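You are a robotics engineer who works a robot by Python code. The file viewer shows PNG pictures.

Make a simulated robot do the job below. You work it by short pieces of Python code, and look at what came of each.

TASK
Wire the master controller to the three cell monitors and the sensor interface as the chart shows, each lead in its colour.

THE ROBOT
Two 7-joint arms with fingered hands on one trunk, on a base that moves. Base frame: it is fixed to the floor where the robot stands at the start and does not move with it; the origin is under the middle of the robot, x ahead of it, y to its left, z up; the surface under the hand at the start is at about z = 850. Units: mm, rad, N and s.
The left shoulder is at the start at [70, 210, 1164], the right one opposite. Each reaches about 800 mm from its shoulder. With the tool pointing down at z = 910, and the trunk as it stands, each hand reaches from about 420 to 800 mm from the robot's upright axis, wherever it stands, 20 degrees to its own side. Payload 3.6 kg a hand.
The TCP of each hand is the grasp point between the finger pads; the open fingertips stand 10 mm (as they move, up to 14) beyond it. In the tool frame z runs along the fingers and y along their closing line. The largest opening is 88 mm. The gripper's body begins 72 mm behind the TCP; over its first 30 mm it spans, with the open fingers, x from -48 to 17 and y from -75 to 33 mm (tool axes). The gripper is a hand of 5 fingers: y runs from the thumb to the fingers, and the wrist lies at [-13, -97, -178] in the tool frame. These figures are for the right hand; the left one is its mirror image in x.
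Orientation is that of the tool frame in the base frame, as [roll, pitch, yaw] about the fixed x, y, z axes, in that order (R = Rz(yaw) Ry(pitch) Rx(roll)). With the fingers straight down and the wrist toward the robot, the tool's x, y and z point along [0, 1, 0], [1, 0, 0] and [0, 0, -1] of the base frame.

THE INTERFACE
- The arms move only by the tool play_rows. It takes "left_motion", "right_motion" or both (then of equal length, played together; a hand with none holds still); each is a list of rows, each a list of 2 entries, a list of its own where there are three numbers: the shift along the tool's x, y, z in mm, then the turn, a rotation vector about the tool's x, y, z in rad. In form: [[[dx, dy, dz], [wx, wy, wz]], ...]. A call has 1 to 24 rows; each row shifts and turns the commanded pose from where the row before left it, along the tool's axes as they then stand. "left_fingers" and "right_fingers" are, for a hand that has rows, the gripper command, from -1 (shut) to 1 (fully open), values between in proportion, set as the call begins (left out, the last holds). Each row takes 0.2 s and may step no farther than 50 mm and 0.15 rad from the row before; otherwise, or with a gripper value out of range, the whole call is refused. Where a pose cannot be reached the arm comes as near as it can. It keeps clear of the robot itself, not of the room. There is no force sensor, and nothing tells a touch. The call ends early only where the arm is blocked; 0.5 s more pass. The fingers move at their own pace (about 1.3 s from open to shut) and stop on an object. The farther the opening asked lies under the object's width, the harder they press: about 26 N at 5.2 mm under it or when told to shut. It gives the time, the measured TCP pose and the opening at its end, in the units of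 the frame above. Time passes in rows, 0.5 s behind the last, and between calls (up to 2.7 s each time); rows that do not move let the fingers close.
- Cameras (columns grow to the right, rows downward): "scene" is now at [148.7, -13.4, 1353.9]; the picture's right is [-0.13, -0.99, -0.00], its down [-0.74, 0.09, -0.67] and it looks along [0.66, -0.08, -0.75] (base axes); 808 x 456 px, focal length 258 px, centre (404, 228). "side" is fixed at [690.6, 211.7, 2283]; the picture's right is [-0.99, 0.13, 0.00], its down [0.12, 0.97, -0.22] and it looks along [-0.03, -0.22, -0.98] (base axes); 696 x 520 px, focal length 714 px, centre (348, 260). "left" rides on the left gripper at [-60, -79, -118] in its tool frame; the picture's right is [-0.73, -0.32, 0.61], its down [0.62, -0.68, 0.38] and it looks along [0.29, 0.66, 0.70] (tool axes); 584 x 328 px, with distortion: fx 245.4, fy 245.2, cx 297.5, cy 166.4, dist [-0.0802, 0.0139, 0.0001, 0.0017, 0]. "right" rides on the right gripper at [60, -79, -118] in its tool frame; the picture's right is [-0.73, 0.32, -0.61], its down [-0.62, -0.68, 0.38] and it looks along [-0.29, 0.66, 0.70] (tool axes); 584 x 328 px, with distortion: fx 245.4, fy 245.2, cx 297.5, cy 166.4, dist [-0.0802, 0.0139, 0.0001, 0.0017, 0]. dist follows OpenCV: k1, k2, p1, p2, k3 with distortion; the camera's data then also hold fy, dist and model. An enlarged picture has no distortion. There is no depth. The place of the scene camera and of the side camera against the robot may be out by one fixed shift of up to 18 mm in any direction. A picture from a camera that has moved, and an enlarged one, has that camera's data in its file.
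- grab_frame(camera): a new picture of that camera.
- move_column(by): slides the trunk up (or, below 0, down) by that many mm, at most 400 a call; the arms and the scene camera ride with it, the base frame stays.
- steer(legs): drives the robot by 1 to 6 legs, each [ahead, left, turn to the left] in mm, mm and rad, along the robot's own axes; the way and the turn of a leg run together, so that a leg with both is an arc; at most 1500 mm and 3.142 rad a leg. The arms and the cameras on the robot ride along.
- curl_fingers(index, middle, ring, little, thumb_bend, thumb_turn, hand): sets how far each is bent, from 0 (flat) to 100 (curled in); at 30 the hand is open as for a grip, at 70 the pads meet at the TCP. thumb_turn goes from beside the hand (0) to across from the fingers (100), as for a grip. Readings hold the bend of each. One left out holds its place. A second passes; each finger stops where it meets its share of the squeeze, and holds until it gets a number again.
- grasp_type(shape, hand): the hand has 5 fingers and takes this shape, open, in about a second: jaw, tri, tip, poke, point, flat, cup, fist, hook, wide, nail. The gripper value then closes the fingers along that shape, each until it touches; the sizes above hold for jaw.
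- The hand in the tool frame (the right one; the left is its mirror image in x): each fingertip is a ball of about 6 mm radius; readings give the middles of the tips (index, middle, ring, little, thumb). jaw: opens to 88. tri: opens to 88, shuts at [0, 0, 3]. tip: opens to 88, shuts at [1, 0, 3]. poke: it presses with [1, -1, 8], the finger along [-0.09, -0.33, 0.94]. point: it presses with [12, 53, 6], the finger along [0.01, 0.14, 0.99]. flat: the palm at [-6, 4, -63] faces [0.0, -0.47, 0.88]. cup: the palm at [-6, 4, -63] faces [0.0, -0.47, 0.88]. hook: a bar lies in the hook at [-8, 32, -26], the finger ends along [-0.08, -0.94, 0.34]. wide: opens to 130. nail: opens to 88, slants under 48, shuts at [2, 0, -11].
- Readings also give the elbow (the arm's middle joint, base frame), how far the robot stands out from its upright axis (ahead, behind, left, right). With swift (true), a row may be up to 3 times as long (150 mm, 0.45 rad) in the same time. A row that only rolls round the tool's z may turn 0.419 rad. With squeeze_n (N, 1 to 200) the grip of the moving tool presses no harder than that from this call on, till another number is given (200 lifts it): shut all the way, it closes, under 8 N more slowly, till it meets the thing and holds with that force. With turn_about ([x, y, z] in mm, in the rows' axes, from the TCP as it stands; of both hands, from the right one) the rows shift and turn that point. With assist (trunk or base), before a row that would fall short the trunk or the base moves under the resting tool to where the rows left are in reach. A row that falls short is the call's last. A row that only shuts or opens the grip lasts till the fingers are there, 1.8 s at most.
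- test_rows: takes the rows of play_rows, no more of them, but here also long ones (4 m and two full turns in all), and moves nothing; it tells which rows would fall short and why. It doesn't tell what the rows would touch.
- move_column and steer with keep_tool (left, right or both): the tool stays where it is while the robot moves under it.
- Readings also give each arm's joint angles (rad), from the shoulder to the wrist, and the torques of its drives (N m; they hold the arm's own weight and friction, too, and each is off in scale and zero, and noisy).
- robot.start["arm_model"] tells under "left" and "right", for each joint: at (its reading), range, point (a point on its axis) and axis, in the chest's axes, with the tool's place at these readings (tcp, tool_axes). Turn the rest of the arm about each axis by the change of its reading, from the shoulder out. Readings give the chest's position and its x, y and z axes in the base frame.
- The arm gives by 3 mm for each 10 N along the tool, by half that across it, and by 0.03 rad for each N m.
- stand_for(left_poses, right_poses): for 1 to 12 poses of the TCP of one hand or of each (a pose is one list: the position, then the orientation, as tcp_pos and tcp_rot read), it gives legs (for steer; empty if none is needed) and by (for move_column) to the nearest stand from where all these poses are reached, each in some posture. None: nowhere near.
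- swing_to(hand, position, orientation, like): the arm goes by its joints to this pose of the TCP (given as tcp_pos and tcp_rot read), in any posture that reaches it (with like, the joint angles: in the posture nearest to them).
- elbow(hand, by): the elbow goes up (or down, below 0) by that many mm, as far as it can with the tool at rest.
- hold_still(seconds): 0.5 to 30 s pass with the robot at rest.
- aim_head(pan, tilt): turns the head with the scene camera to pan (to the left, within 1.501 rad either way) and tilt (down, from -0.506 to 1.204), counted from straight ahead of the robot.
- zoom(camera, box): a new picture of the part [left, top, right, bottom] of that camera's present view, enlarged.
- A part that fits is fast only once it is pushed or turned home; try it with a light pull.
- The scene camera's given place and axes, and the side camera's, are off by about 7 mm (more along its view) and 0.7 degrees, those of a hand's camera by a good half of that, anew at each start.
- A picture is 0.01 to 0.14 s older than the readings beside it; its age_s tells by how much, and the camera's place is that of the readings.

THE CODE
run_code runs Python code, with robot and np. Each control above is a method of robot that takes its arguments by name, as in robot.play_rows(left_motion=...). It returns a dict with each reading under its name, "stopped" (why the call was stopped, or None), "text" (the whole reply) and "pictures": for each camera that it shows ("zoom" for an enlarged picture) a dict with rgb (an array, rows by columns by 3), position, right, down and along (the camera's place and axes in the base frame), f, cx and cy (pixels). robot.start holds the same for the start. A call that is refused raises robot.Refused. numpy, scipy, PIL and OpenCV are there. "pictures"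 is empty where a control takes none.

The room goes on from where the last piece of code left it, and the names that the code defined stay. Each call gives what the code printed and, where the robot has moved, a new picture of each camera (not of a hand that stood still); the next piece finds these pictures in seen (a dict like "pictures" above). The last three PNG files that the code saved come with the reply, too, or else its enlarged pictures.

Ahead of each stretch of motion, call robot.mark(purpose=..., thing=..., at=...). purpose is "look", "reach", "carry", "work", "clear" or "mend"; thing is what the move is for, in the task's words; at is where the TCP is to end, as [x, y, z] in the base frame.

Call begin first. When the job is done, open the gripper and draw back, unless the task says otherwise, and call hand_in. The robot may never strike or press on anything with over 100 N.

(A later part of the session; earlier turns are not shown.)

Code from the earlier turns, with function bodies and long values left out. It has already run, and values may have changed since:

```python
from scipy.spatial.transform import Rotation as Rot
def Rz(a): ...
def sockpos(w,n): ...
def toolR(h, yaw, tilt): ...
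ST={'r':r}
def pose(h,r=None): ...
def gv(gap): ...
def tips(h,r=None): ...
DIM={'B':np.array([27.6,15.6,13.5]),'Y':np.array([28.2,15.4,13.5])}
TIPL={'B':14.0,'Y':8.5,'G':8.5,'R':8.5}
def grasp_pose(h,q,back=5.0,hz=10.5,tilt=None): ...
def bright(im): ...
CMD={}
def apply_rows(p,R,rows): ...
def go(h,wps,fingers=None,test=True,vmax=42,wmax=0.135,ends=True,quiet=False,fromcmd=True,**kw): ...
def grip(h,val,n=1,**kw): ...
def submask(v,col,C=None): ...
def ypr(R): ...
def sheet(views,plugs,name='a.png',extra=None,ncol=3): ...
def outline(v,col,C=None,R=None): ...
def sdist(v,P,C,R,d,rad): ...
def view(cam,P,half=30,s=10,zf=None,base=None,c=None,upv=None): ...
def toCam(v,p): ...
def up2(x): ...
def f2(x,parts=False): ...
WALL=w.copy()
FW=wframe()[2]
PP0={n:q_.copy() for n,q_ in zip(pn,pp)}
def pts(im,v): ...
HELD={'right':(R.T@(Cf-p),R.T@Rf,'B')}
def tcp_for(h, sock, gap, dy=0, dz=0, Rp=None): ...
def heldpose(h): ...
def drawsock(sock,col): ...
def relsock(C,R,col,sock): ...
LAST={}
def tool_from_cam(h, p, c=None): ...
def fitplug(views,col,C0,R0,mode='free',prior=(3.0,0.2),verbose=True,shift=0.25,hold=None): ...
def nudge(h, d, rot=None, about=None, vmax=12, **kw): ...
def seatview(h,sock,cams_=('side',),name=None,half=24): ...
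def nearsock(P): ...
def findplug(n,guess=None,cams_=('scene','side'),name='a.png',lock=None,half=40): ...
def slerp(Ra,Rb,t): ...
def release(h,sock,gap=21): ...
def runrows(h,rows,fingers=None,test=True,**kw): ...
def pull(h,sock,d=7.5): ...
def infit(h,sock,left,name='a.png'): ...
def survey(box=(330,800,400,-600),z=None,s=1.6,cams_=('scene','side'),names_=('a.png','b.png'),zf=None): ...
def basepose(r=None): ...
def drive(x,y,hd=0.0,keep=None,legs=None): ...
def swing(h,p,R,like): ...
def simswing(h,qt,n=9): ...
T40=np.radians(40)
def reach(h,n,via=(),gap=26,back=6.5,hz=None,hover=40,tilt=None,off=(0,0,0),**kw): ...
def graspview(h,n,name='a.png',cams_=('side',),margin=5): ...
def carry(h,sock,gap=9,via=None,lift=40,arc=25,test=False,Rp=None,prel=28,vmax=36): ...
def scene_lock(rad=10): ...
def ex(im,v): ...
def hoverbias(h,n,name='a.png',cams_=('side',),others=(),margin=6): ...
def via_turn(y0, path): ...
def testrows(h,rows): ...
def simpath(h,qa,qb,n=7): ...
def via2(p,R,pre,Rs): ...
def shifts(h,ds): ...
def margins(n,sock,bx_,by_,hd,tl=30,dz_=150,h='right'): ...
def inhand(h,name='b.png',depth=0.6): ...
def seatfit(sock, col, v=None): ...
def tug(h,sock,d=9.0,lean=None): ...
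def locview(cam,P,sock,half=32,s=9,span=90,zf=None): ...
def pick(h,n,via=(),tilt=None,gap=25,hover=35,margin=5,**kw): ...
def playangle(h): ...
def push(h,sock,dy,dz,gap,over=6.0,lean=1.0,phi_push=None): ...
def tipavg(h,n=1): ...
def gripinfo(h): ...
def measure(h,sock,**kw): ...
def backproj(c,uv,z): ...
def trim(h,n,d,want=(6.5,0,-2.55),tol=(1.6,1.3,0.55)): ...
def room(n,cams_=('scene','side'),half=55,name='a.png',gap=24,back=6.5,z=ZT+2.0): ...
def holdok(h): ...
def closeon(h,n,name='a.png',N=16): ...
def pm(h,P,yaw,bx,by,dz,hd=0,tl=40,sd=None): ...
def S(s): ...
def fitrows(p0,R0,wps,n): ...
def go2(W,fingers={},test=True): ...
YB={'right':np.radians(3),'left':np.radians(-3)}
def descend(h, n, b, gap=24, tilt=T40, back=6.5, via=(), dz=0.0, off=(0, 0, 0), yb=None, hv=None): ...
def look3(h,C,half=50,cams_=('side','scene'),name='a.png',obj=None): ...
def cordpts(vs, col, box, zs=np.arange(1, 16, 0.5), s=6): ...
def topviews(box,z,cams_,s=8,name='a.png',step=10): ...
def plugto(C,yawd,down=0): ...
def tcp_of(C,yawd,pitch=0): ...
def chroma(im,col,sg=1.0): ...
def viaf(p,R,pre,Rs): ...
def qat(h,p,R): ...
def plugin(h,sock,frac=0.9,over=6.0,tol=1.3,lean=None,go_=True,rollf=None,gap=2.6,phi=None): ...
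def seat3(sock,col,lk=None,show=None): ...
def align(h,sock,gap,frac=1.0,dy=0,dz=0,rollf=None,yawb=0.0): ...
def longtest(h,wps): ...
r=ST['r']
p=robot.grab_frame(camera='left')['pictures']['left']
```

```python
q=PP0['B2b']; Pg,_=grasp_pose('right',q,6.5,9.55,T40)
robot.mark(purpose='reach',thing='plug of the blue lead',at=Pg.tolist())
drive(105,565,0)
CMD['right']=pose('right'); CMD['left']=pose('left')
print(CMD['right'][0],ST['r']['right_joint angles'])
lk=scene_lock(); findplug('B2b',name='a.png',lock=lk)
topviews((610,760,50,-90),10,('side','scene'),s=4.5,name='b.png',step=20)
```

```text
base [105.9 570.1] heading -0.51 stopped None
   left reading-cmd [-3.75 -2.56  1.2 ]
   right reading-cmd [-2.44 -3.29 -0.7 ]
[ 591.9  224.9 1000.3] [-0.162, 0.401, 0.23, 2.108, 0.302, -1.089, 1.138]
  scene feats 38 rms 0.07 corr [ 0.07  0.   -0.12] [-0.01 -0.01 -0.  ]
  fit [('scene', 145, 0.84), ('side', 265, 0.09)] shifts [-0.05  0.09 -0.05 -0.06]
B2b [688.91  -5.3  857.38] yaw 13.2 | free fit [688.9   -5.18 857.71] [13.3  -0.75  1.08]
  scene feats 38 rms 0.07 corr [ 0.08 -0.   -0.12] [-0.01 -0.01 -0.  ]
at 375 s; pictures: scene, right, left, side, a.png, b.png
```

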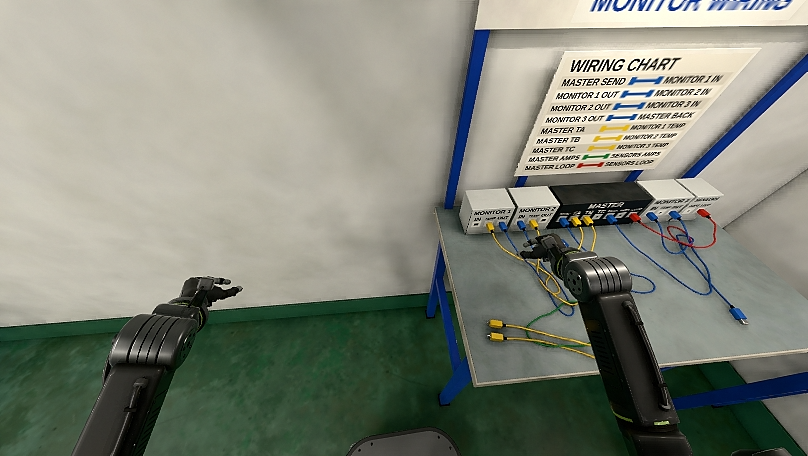

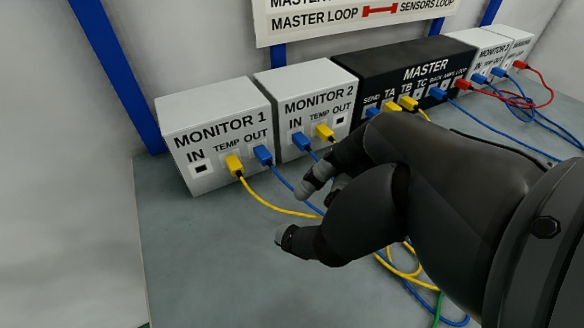

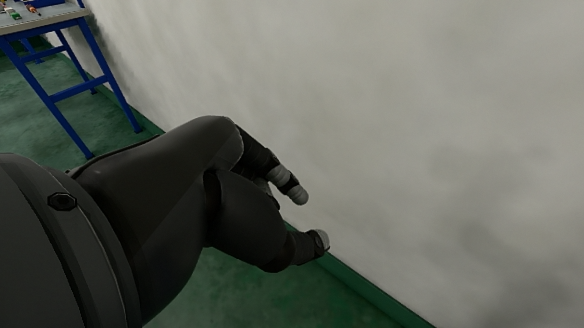

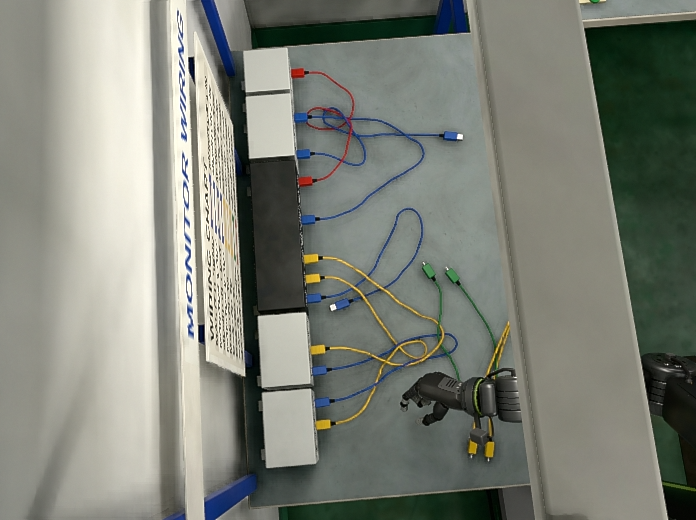

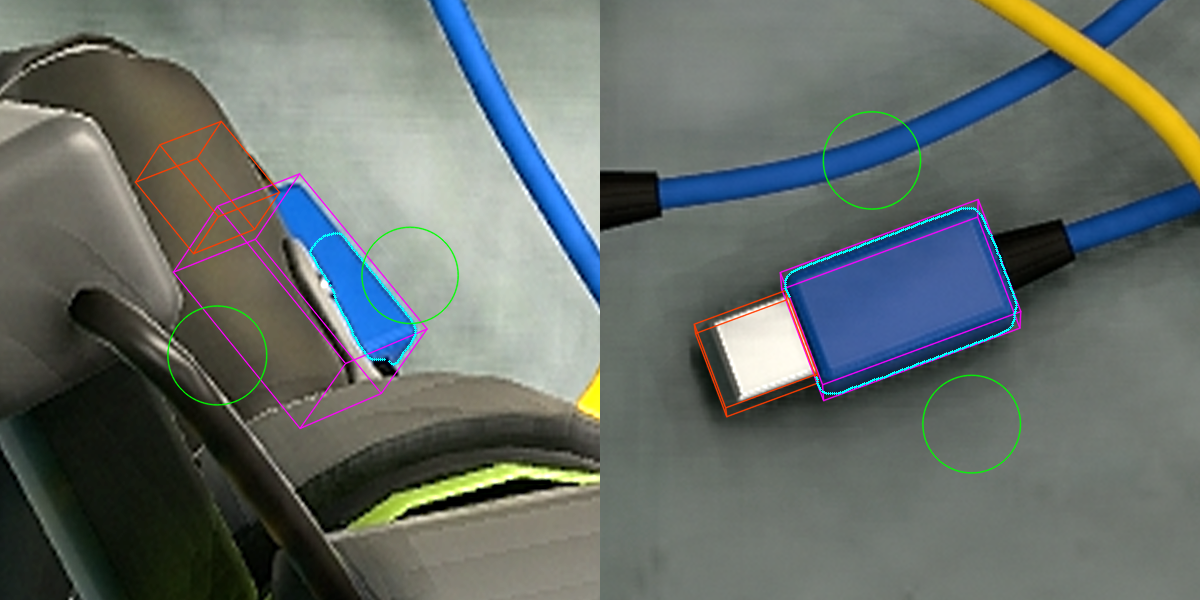

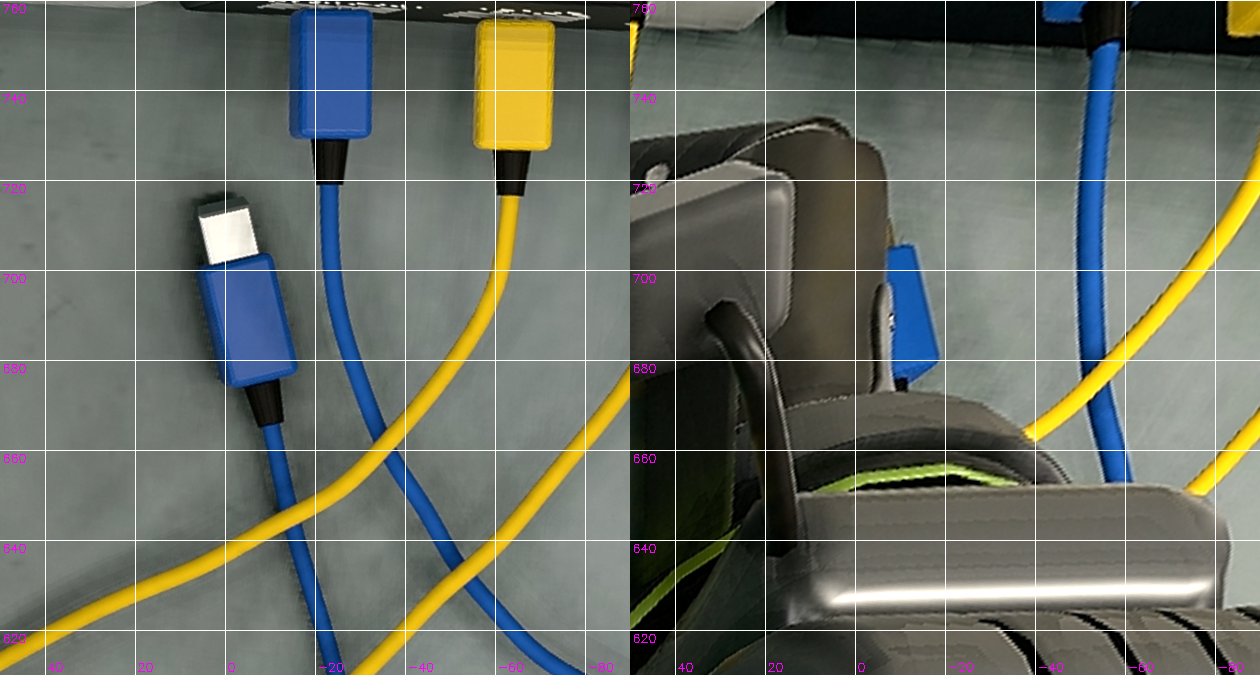

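```python
q=PP0['B2b']; Rg=toolR('right',q[2]+YB['right'],T40); p0,R0=CMD['right']
b=np.array([2,-1,0.3])
descend('right','B2b',b,gap=24,via=[(np.array([662,55,962.]),slerp(R0,Rg,0.8))],off=(0,16,0),dz=18)
b=hoverbias('right','B2b'); print(ST['r']['right_fingertips']); print(np.round(tips('right'),1))
```

```text
right pos [675.8, 11.3, 878.5] gap 24.5 q [0.297, 0.466, 0.293, 1.018, 0.197, -0.559, 1.122] stopped None base [105.9, 570.0, -0.011] chest [109.1, 568.6, 1315.7]
  fit [('right', 216, 0.04)] shifts [ 0. -0.]
  true TCP - cmd [ 0.56  1.07 -0.49]  dyaw -0.48461775897808934
[[0.4, 17.5, 2.9], [-6.4, -3.0, -38.3], [-20.5, -6.0, -46.3], [-29.7, -6.9, -51.9], [0.3, -19.0, 2.5]]
[[682.9  -4.9 876.5]
 [646.6   5.8 903.7]
 [630.5   4.1 900.8]
 [620.    1.9 899.1]
 [672.2  30.  876.8]]
at 378 s; pictures: scene, right, side, a.png
```

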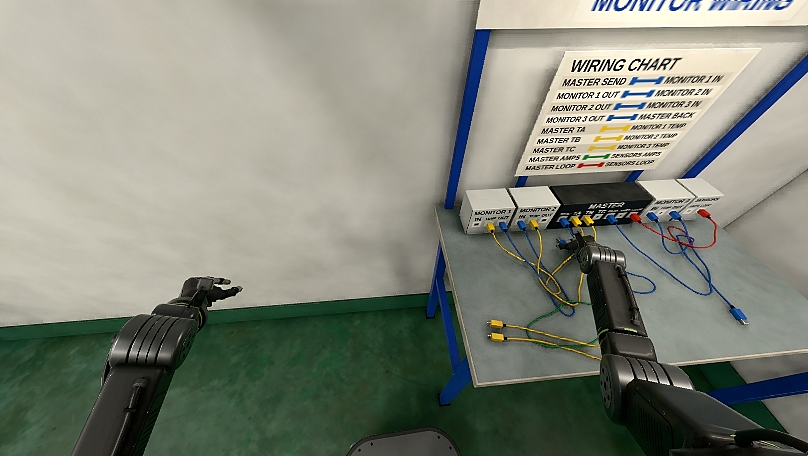

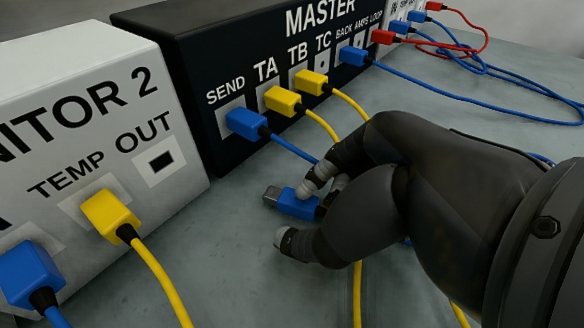

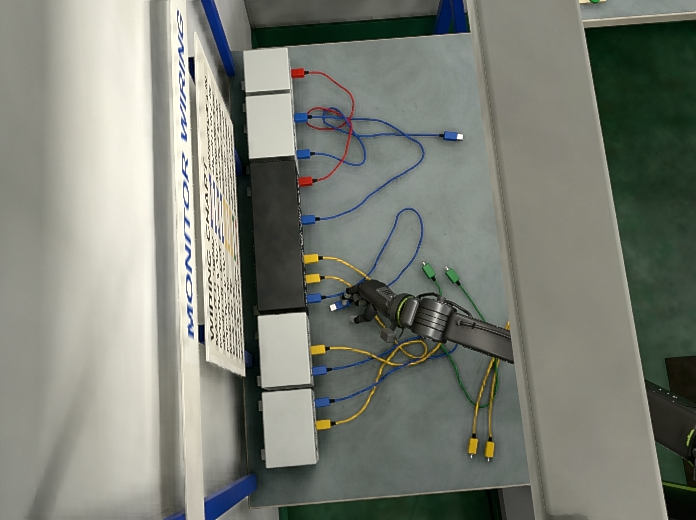

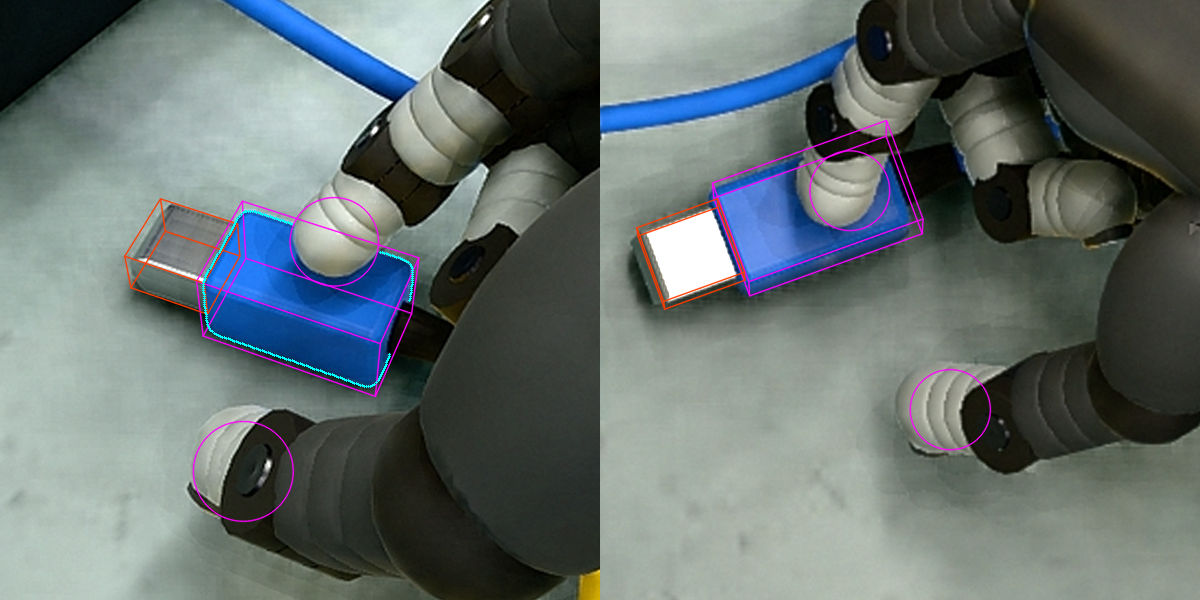

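```python
b=np.array([0.8,0.9,0.0])
descend('right','B2b',b,gap=None,hv=14)
d=graspview('right','B2b')
```

```text
right pos [680.8, -6.2, 861.3] gap 24.9 q [0.393, 0.504, 0.248, 0.798, 0.276, -0.435, 1.045] stopped None base [105.9, 570.0, -0.011] chest [109.0, 568.7, 1315.7]
  fit [('right', 206, 0.04)] shifts [ 0. -0.]
  plug in tool [3.32 0.33 6.05] | plug minus TCP (plug axes) [ 6.44  0.02 -2.51] | seen minus known [-1.51 -0.65  0.95] dyaw 0.6
at 379 s; pictures: scene, right, side, a.png
```

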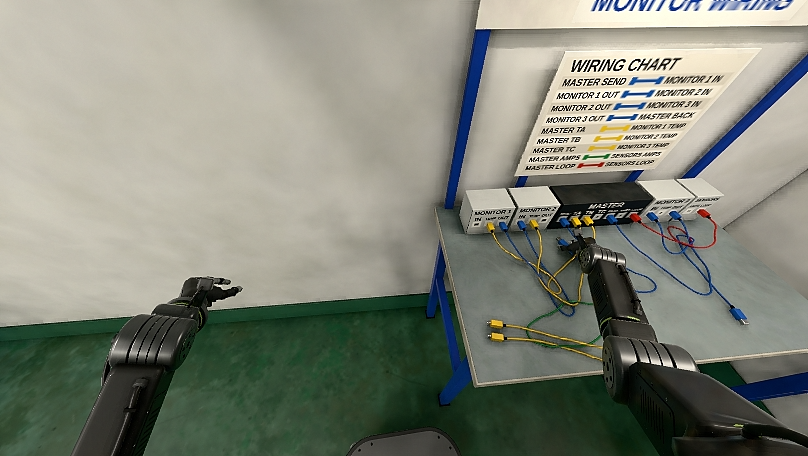

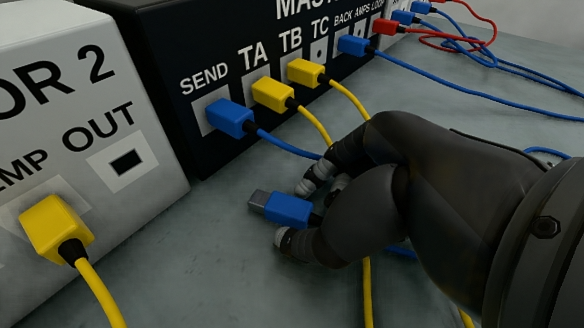

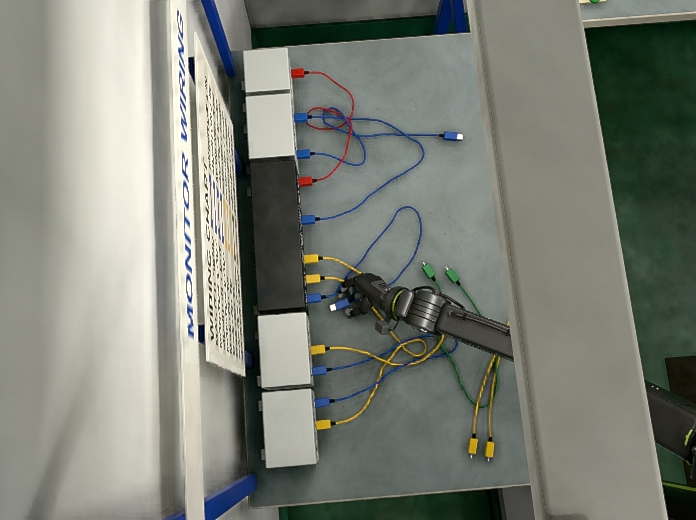

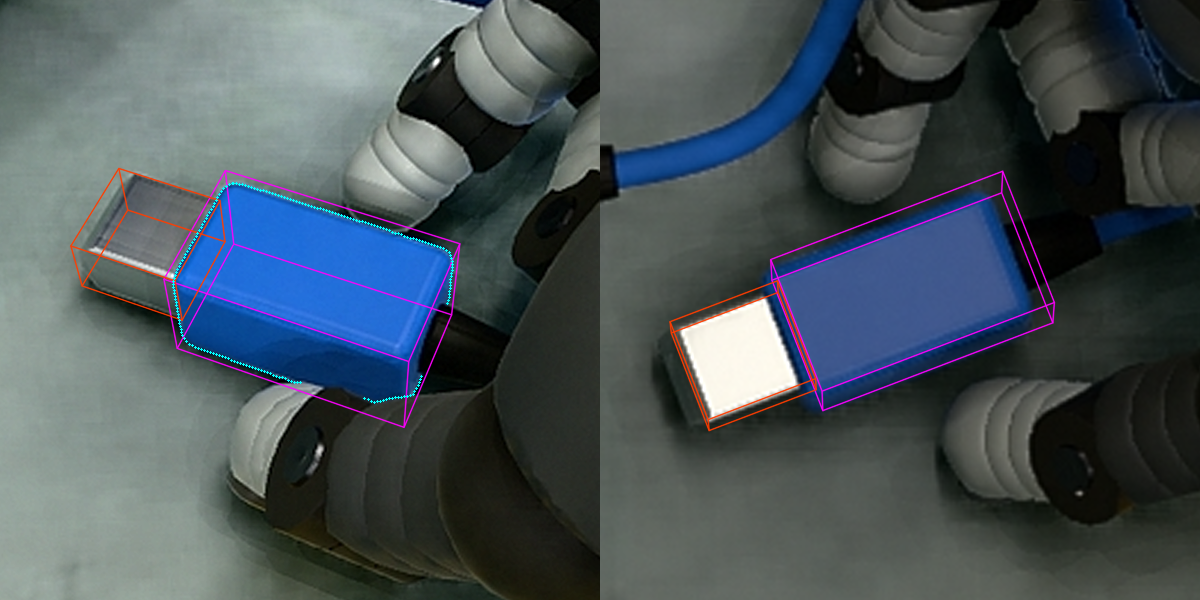

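```python
closeon('right','B2b',N=25)
```

```text
gap 8.0 tips [1.7, 10.4, 2.5] [0.4, -11.6, 1.8] pos [680.9, -6.3, 861.3] None
  fit [('right', 191, 0.04)] shifts [0. 0.]
  held [ 3.63 -0.52  6.11] was [3.32 0.33 6.05] turned [-1.96 -1.    4.56]
  tips in plug axes: index [ -4.17 -10.81   1.28] thumb [-4.79 11.23  1.68] play -2.8 gap 8.0
at 381 s; pictures: scene, right, side, a.png
```

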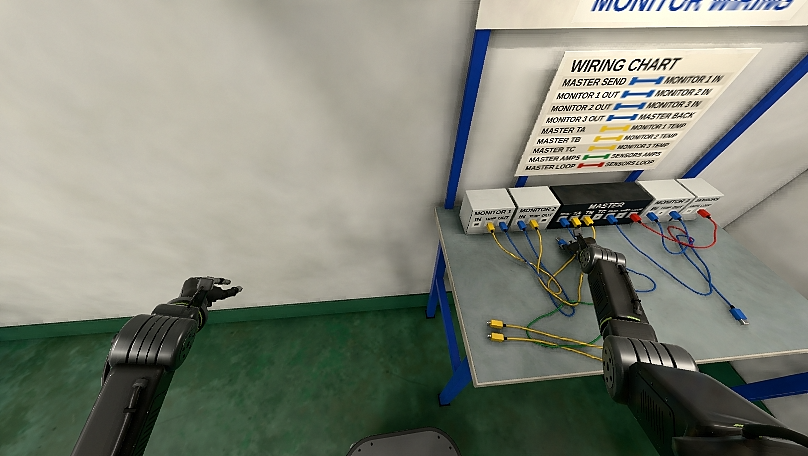

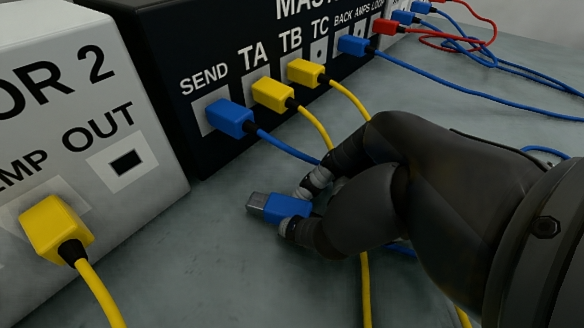

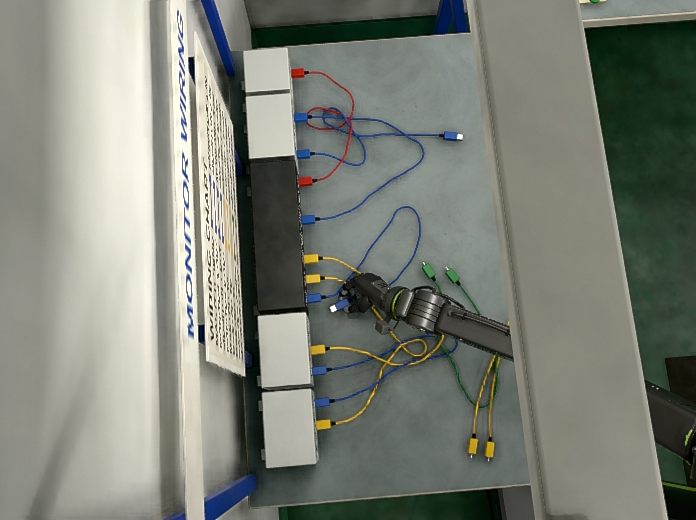

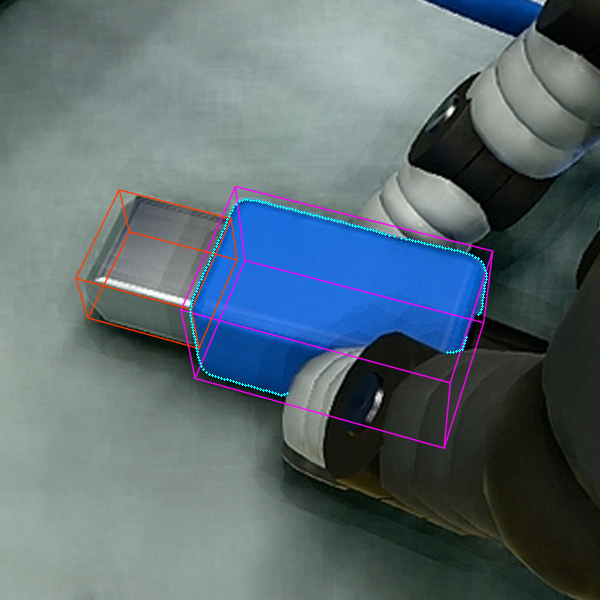

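```python
holdok('right')
def via(p,R,pre,Rs):
    R1=Rz(np.radians(8))@R; R2=Rz(np.radians(16))@R
    return [(p+[-2,18,9],R),(p+[-6,36,42],R1),(np.array([672,90,922.]),R2),(np.array([676,200,922.]),R2),(pre-FW*10+[0,-2,6],slerp(R2,Rs,0.85))]
rows=carry('right','M1IN',gap=8,via=via,prel=22,vmax=30,test=True); print(len(rows))
runrows('right',rows)
e,a=measure('right','M1IN',prior=(1.2,0.14),margin=3.5,depth=0.5)
```

```text
19
right pos [726.0, 266.4, 903.2] gap 0.3 q [0.391, 0.005, -0.056, 1.262, -0.737, -1.187, 2.061] stopped None base [105.9, 570.0, -0.011] chest [108.2, 568.7, 1315.7]
   right wall feats 6 7 rms 0.1 corr [-2.    0.15  0.22] [-0.1  -0.14 -0.02]
  as held: [-8.33  1.96  0.63] [ 0.23 -0.28 -0.18]
  no outline right
  TIP vs socket [-8.33  1.96  0.63] ypr [ 0.23 -0.28 -0.18] | moved in hand [0. 0. 0.] turned [0. 0. 0.]
Traceback (most recent call last):
  File "code199", line 7, in <module>
    e,a=measure('right','M1IN',prior=(1.2,0.14),margin=3.5,depth=0.5)
        ~~~~~~~^^^^^^^^^^^^^^^^^^^^^^^^^^^^^^^^^^^^^^^^^^^^^^^^^^^^^^
  File "code109", line 4, in measure
    if LAST['vs'][0].get('P') is None: raise RuntimeError('plug not seen in the hand')
                                       ^^^^^^^^^^^^^^^^^^^^^^^^^^^^^^^^^^^^^^^^^^^^^^^
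RuntimeError: plug not seen in the hand
at 386 s; pictures: scene, right, side, a.png
```

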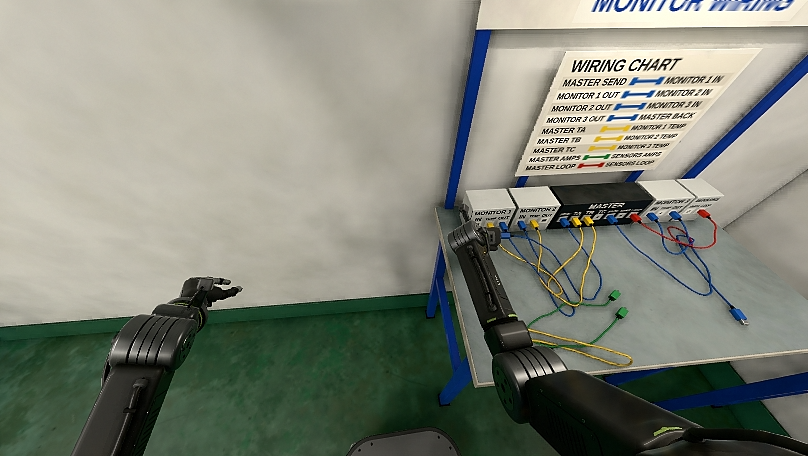

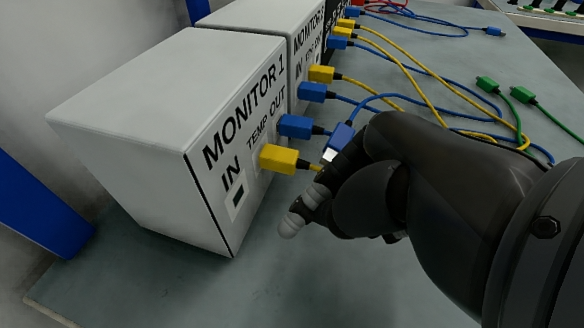

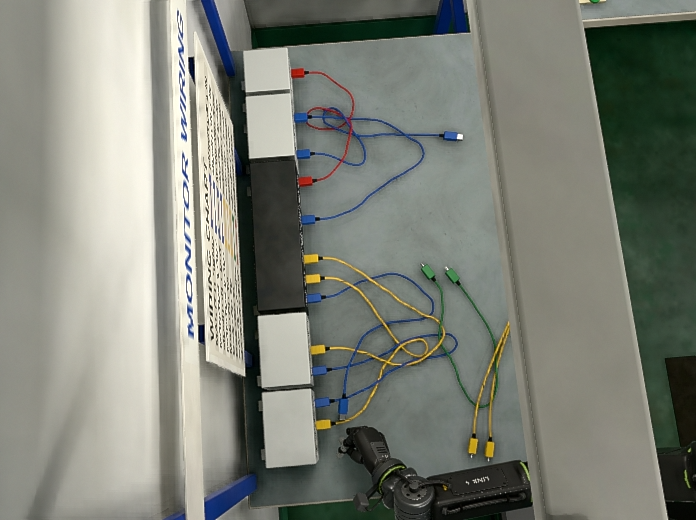

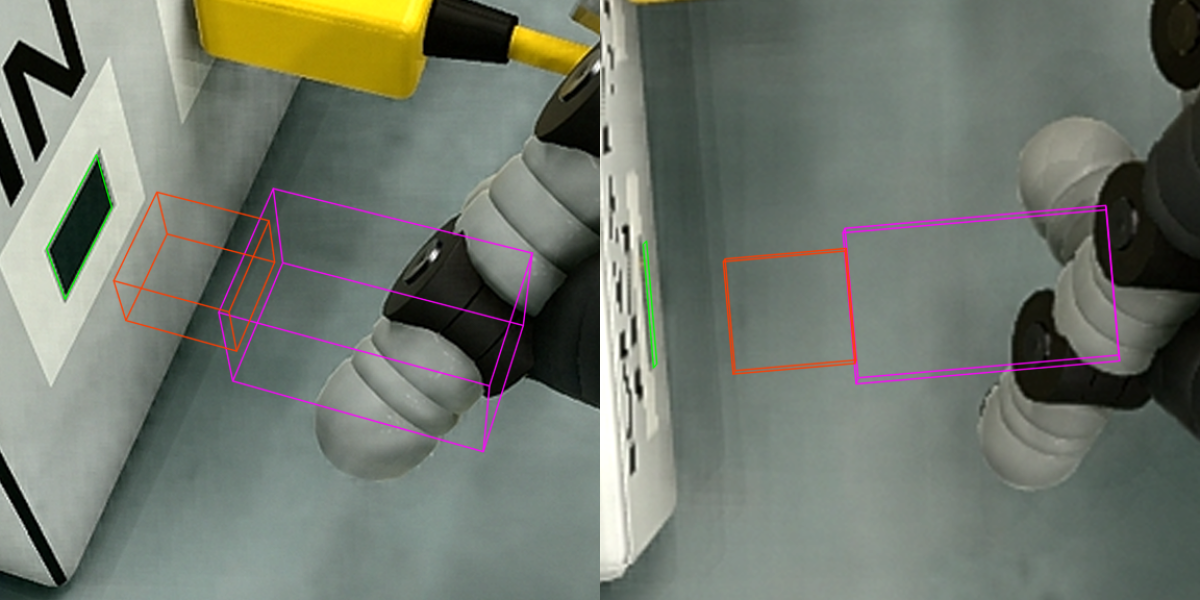

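```python
HELD.pop('right',None)
C=np.array([698,190,890.])
vs=look3('right',C,half=55,name='a.png')
o=survey(box=(400,800,400,-200),s=2.2,cams_=('side',),names_=('b.png',))
print(ST['r']['right_fingertips'])
```

```text
scene feats 37 rms 0.07 corr [ 0.01 -0.09 -0.08] [-0.02  0.   -0.  ]
[[4.8, -16.7, -6.4], [-8.1, 0.0, -44.4], [-21.0, -4.4, -52.1], [-31.0, -5.8, -57.3], [-3.8, 9.3, -4.2]]
at 386 s; pictures: a.png, b.png
```

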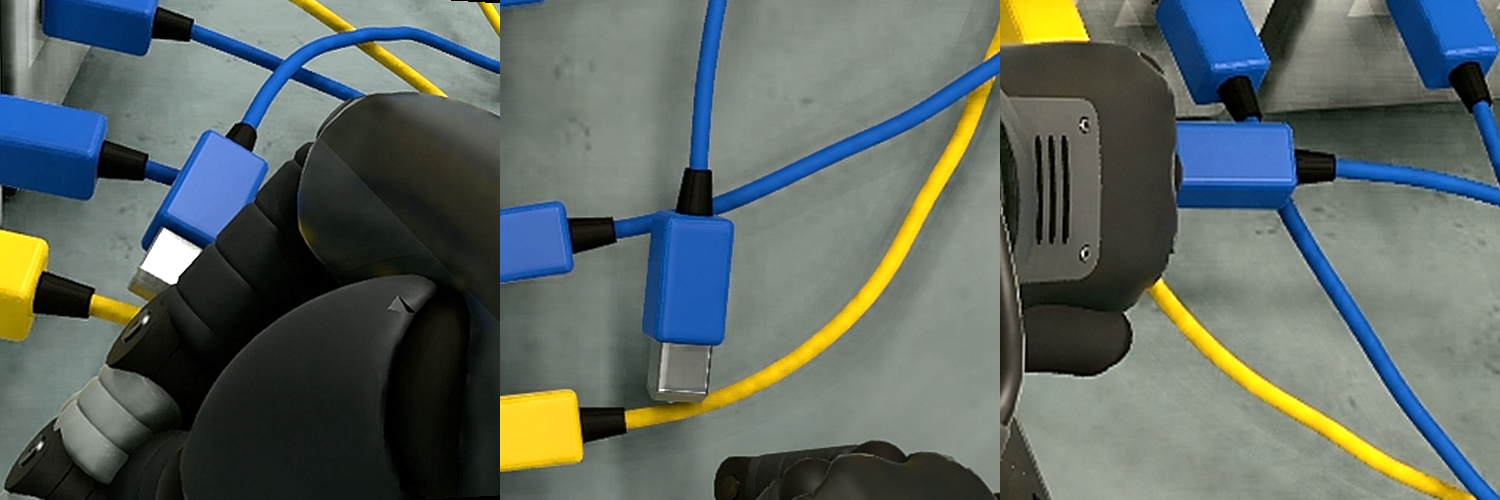

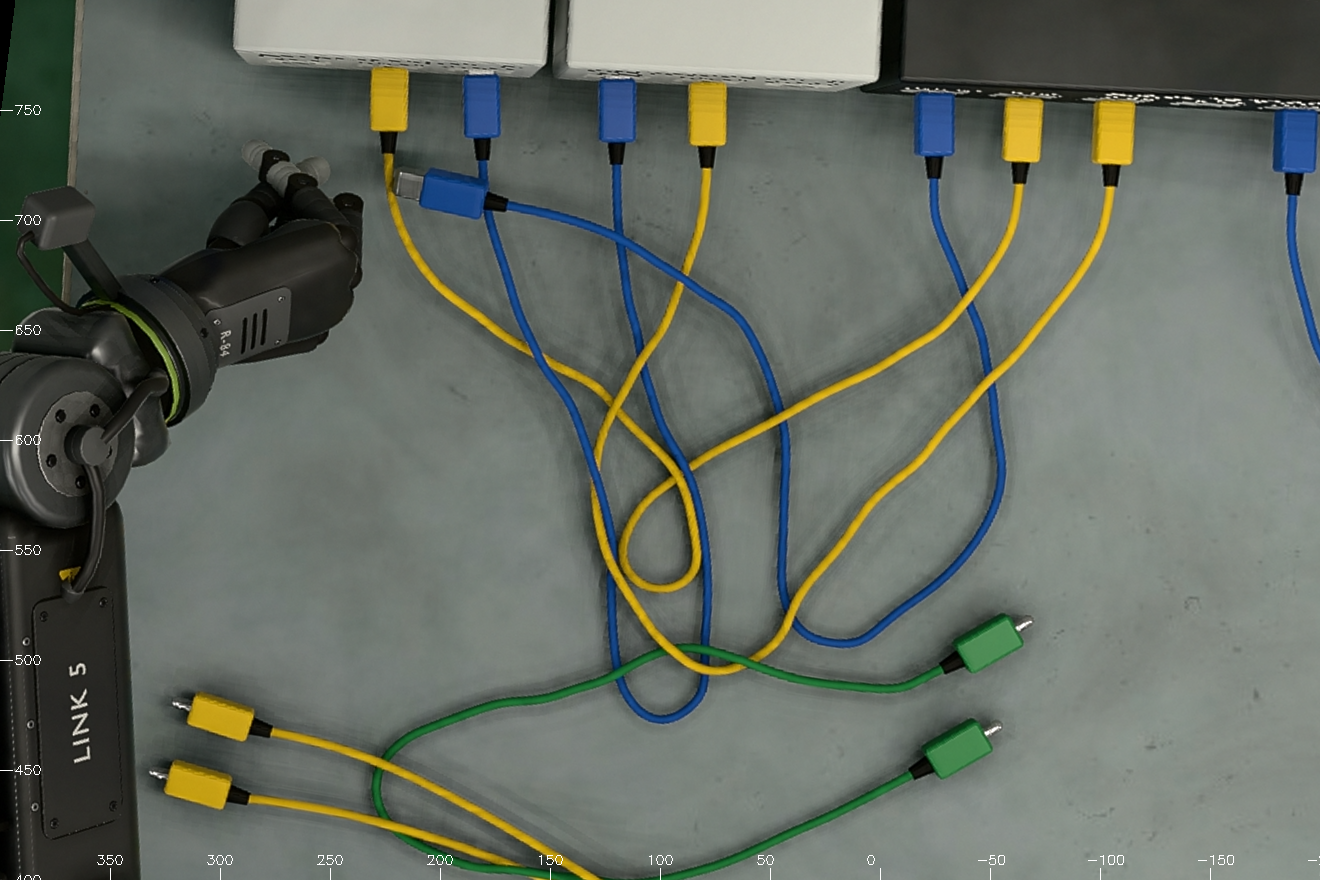

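```python
C=np.array([710,193,908.]); R=Rz(np.radians(80)); lk=scene_lock()
vs=[view('side',C,36,300/36),view('scene',C,36,300/36,base=lk[0],c=lk[1]),locview('right',C,'M1IN',half=36,s=300/36,zf=3)]
for v in vs: v['margin']=5
C1,R1=fitplug(vs,'B',C,R,prior=(5,0.3))
for v in vs: v['margin']=1.5
C1,R1=fitplug(vs,'B',C1,R1,prior=(1.5,0.2)); print(C1,ypr(R1),DIM['B'],TIPL['B'])
sheet(vs,[(C1,R1,'B')],'a.png',extra=pts)
```

```text
scene feats 37 rms 0.07 corr [ 0.01 -0.09 -0.08] [-0.02  0.   -0.  ]
   right wall feats 6 7 rms 0.1 corr [-1.98  0.19  0.22] [-0.09 -0.15 -0.02]
  fit [('side', 248, 0.06), ('scene', 203, 0.77), ('right', 137, 0.88)] shifts [ 0.85 -0.77 -0.19 -1.   -0.22  0.77]
  fit [('side', 250, 0.05), ('scene', 203, 0.78), ('right', 137, 0.86)] shifts [ 0.87 -0.78 -0.19 -1.01 -0.24  0.79]
[711.32 193.93 904.22] [77.54 -3.9  14.02] [28.05 16.1  14.2 ] 13.0
at 386 s; pictures: a.png
```

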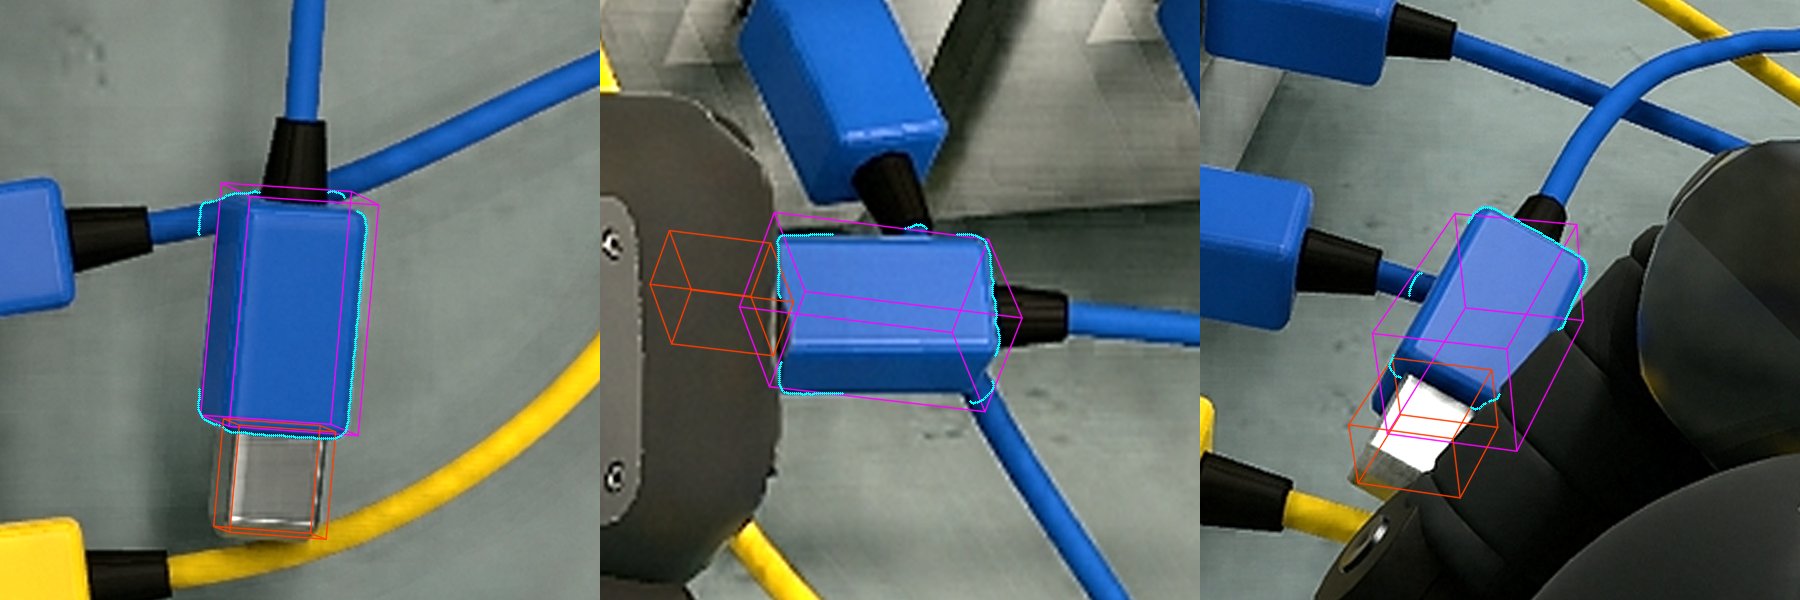

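```python
R0=Rz(np.radians(79))@Rot.from_euler('x',-22,degrees=True).as_matrix()
for v in vs: v['margin']=2.5
C1,R1=fitplug(vs,'B',np.array([711,194,905.]),R0,prior=(5,0.3))
for v in vs: v['margin']=0.8
C1,R1=fitplug(vs,'B',C1,R1,prior=(1.5,0.2)); print(C1,ypr(R1))
sheet(vs,[(C1,R1,'B')],'a.png',extra=pts)
```

```text
fit [('side', 248, 0.04), ('scene', 203, 0.11), ('right', 137, 0.08)] shifts [ 0.44 -0.11 -0.02 -0.06 -0.43 -0.03]
  fit [('side', 255, 0.05), ('scene', 203, 0.12), ('right', 140, 0.09)] shifts [ 0.45 -0.1  -0.02 -0.06 -0.42 -0.03]
[711.92 194.46 903.35] [ 77.37   6.82 -15.94]
at 386 s; pictures: a.png
```

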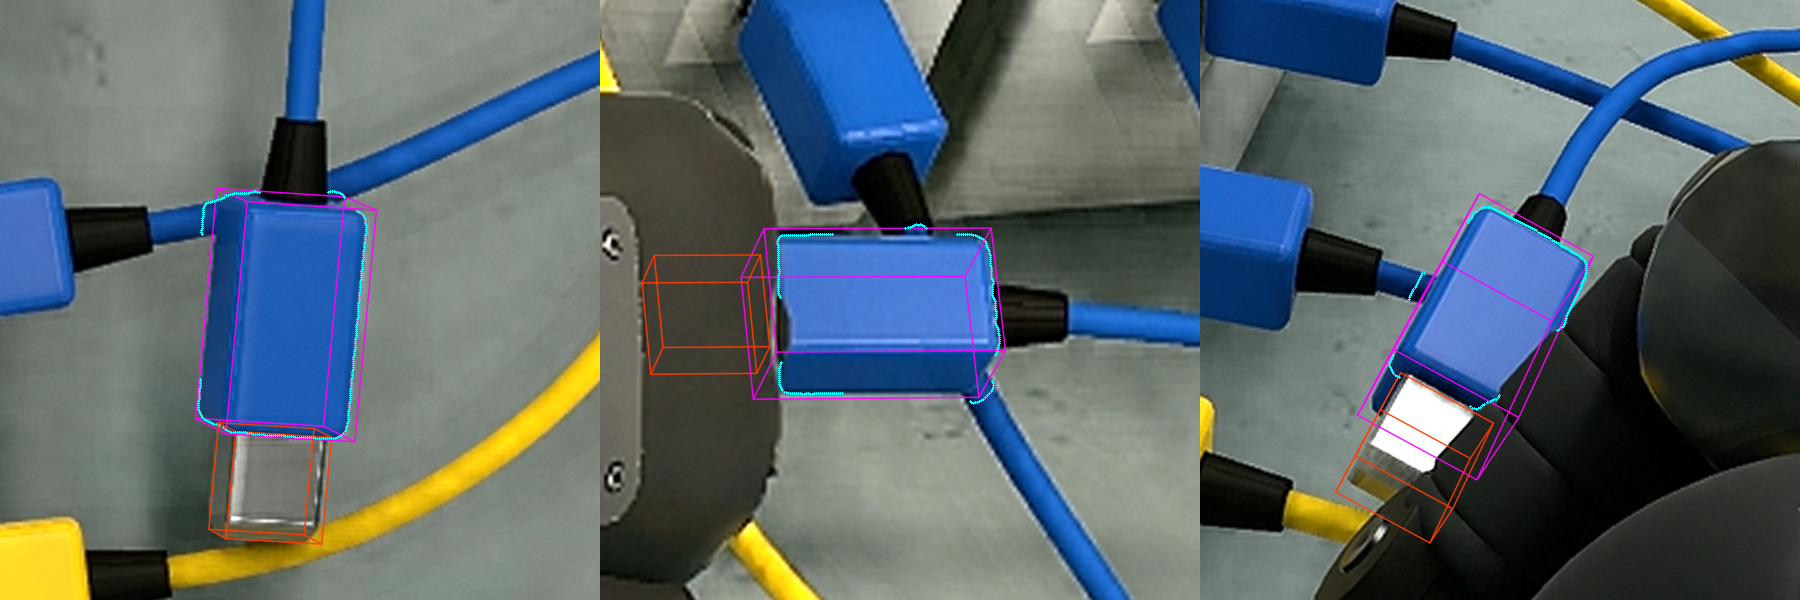

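```python
PC,PR=C1.copy(),R1.copy()
Rg=PR@toolR('right',np.radians(0.0),T40); Pg=PC+PR@np.array([-6.0,0,1.8]); nrm=PR[:,2]
p0,R0=CMD['right']; b=np.array([1.0,0.5,0.5])
wps=[(p0+[-14,0,22],R0),(np.array([700,240,948.]),slerp(R0,Rg,0.4)),(Pg+nrm*40-b,slerp(R0,Rg,0.95)),(Pg+nrm*22-b,Rg)]
print(go('right',wps+[(Pg-b,Rg)],test='only',vmax=30)); print(Pg,qat('right',Pg,Rg))
```

```text
15 every row is in reach
right fingertips at the last pose, as now bent (base frame): [[689.0, 195.0, 910.0], [694.0, 161.0, 938.0], [687.0, 146.0, 937.0], [685.0, 136.0, 935.0], [718.0, 183.0, 911.0]]
True
[710.18 188.95 905.78] (array([ 0.99,  0.96, -1.72,  1.02,  0.71,  0.3 ,  1.39]), np.float64(0.0))
at 386 s; pictures: scene, side
```

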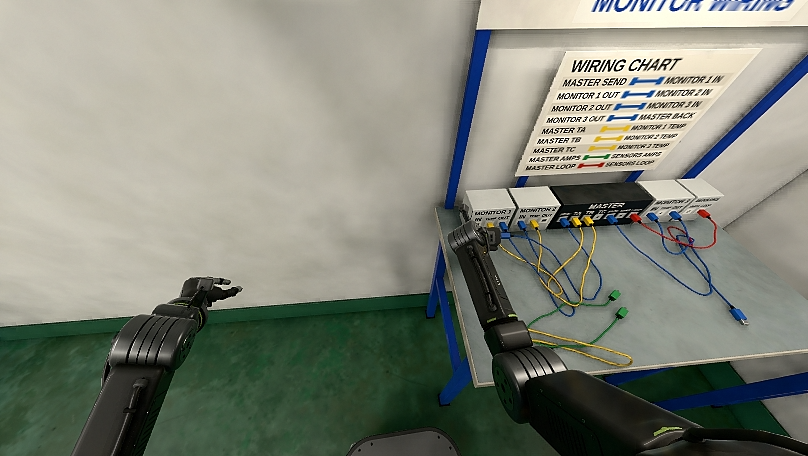

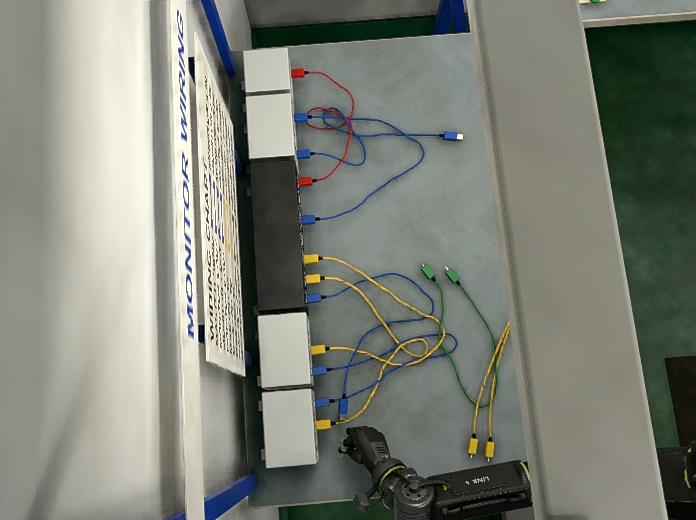

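```python
robot.mark(purpose='mend',thing='blue plug that slipped',at=Pg.tolist())
go('right',wps,fingers=gv(23),vmax=30)
def airview(h,C,R,col,name='a.png',margin=3.0):
    vs=[view(h,C,36,300/36,zf=2.5),view('side',C,36,300/36)]
    v=vs[0]; v['margin']=margin; los=(C-v['position'])/np.linalg.norm(C-v['position'])
    C1,R1=fitplug([v],col,C,R,prior=(3,0.06),shift=0.02,hold=(los,1.0),verbose=False); v['margin']=1.0
    C1,R1=fitplug([v],col,C1,R1,prior=(1.5,0.06),shift=0.02,hold=(los,1.0))
    pw,Rw=tool_from_cam(h,v['tiles'][0])
    print('  plug minus TCP (plug axes)',R1.T@(C1-pw),'seen minus known',C1-C,'ypr',ypr(R1),'b',pw+(C-C1)-CMD[h][0])
    sheet(vs,[(C1,R1,col)],name,extra=pts); LAST['gv']=(Rw.T@(C1-pw),Rw.T@R1,col); return R1.T@(C1-pw),C1,R1
d,Ca,Ra=airview('right',PC,PR,'B'); print(ST['r']['right_fingertips'])
```

```text
right pos [704.6, 194.2, 927.2] gap 23.0 q [1.122, 1.038, -1.866, 1.19, 1.009, 0.255, 1.136] stopped None base [105.9, 570.0, -0.011] chest [108.9, 567.9, 1315.3]
  err [0.77 1.97 0.92] [-0.23 -0.09  0.  ] 14 rows
  fit [('right', 215, 0.05)] shifts [-0.  0.]
  plug minus TCP (plug axes) [  5.32   0.84 -24.11] seen minus known [-2.77  1.22 -0.01] ypr [ 77.18   6.71 -16.51] b [1.62 1.08 0.88]
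[[0.2, 17.2, 2.8], [-7.2, -4.0, -39.6], [-21.1, -6.5, -45.9], [-30.0, -6.8, -51.6], [0.1, -18.3, 1.6]]
at 390 s; pictures: scene, right, side, a.png
```

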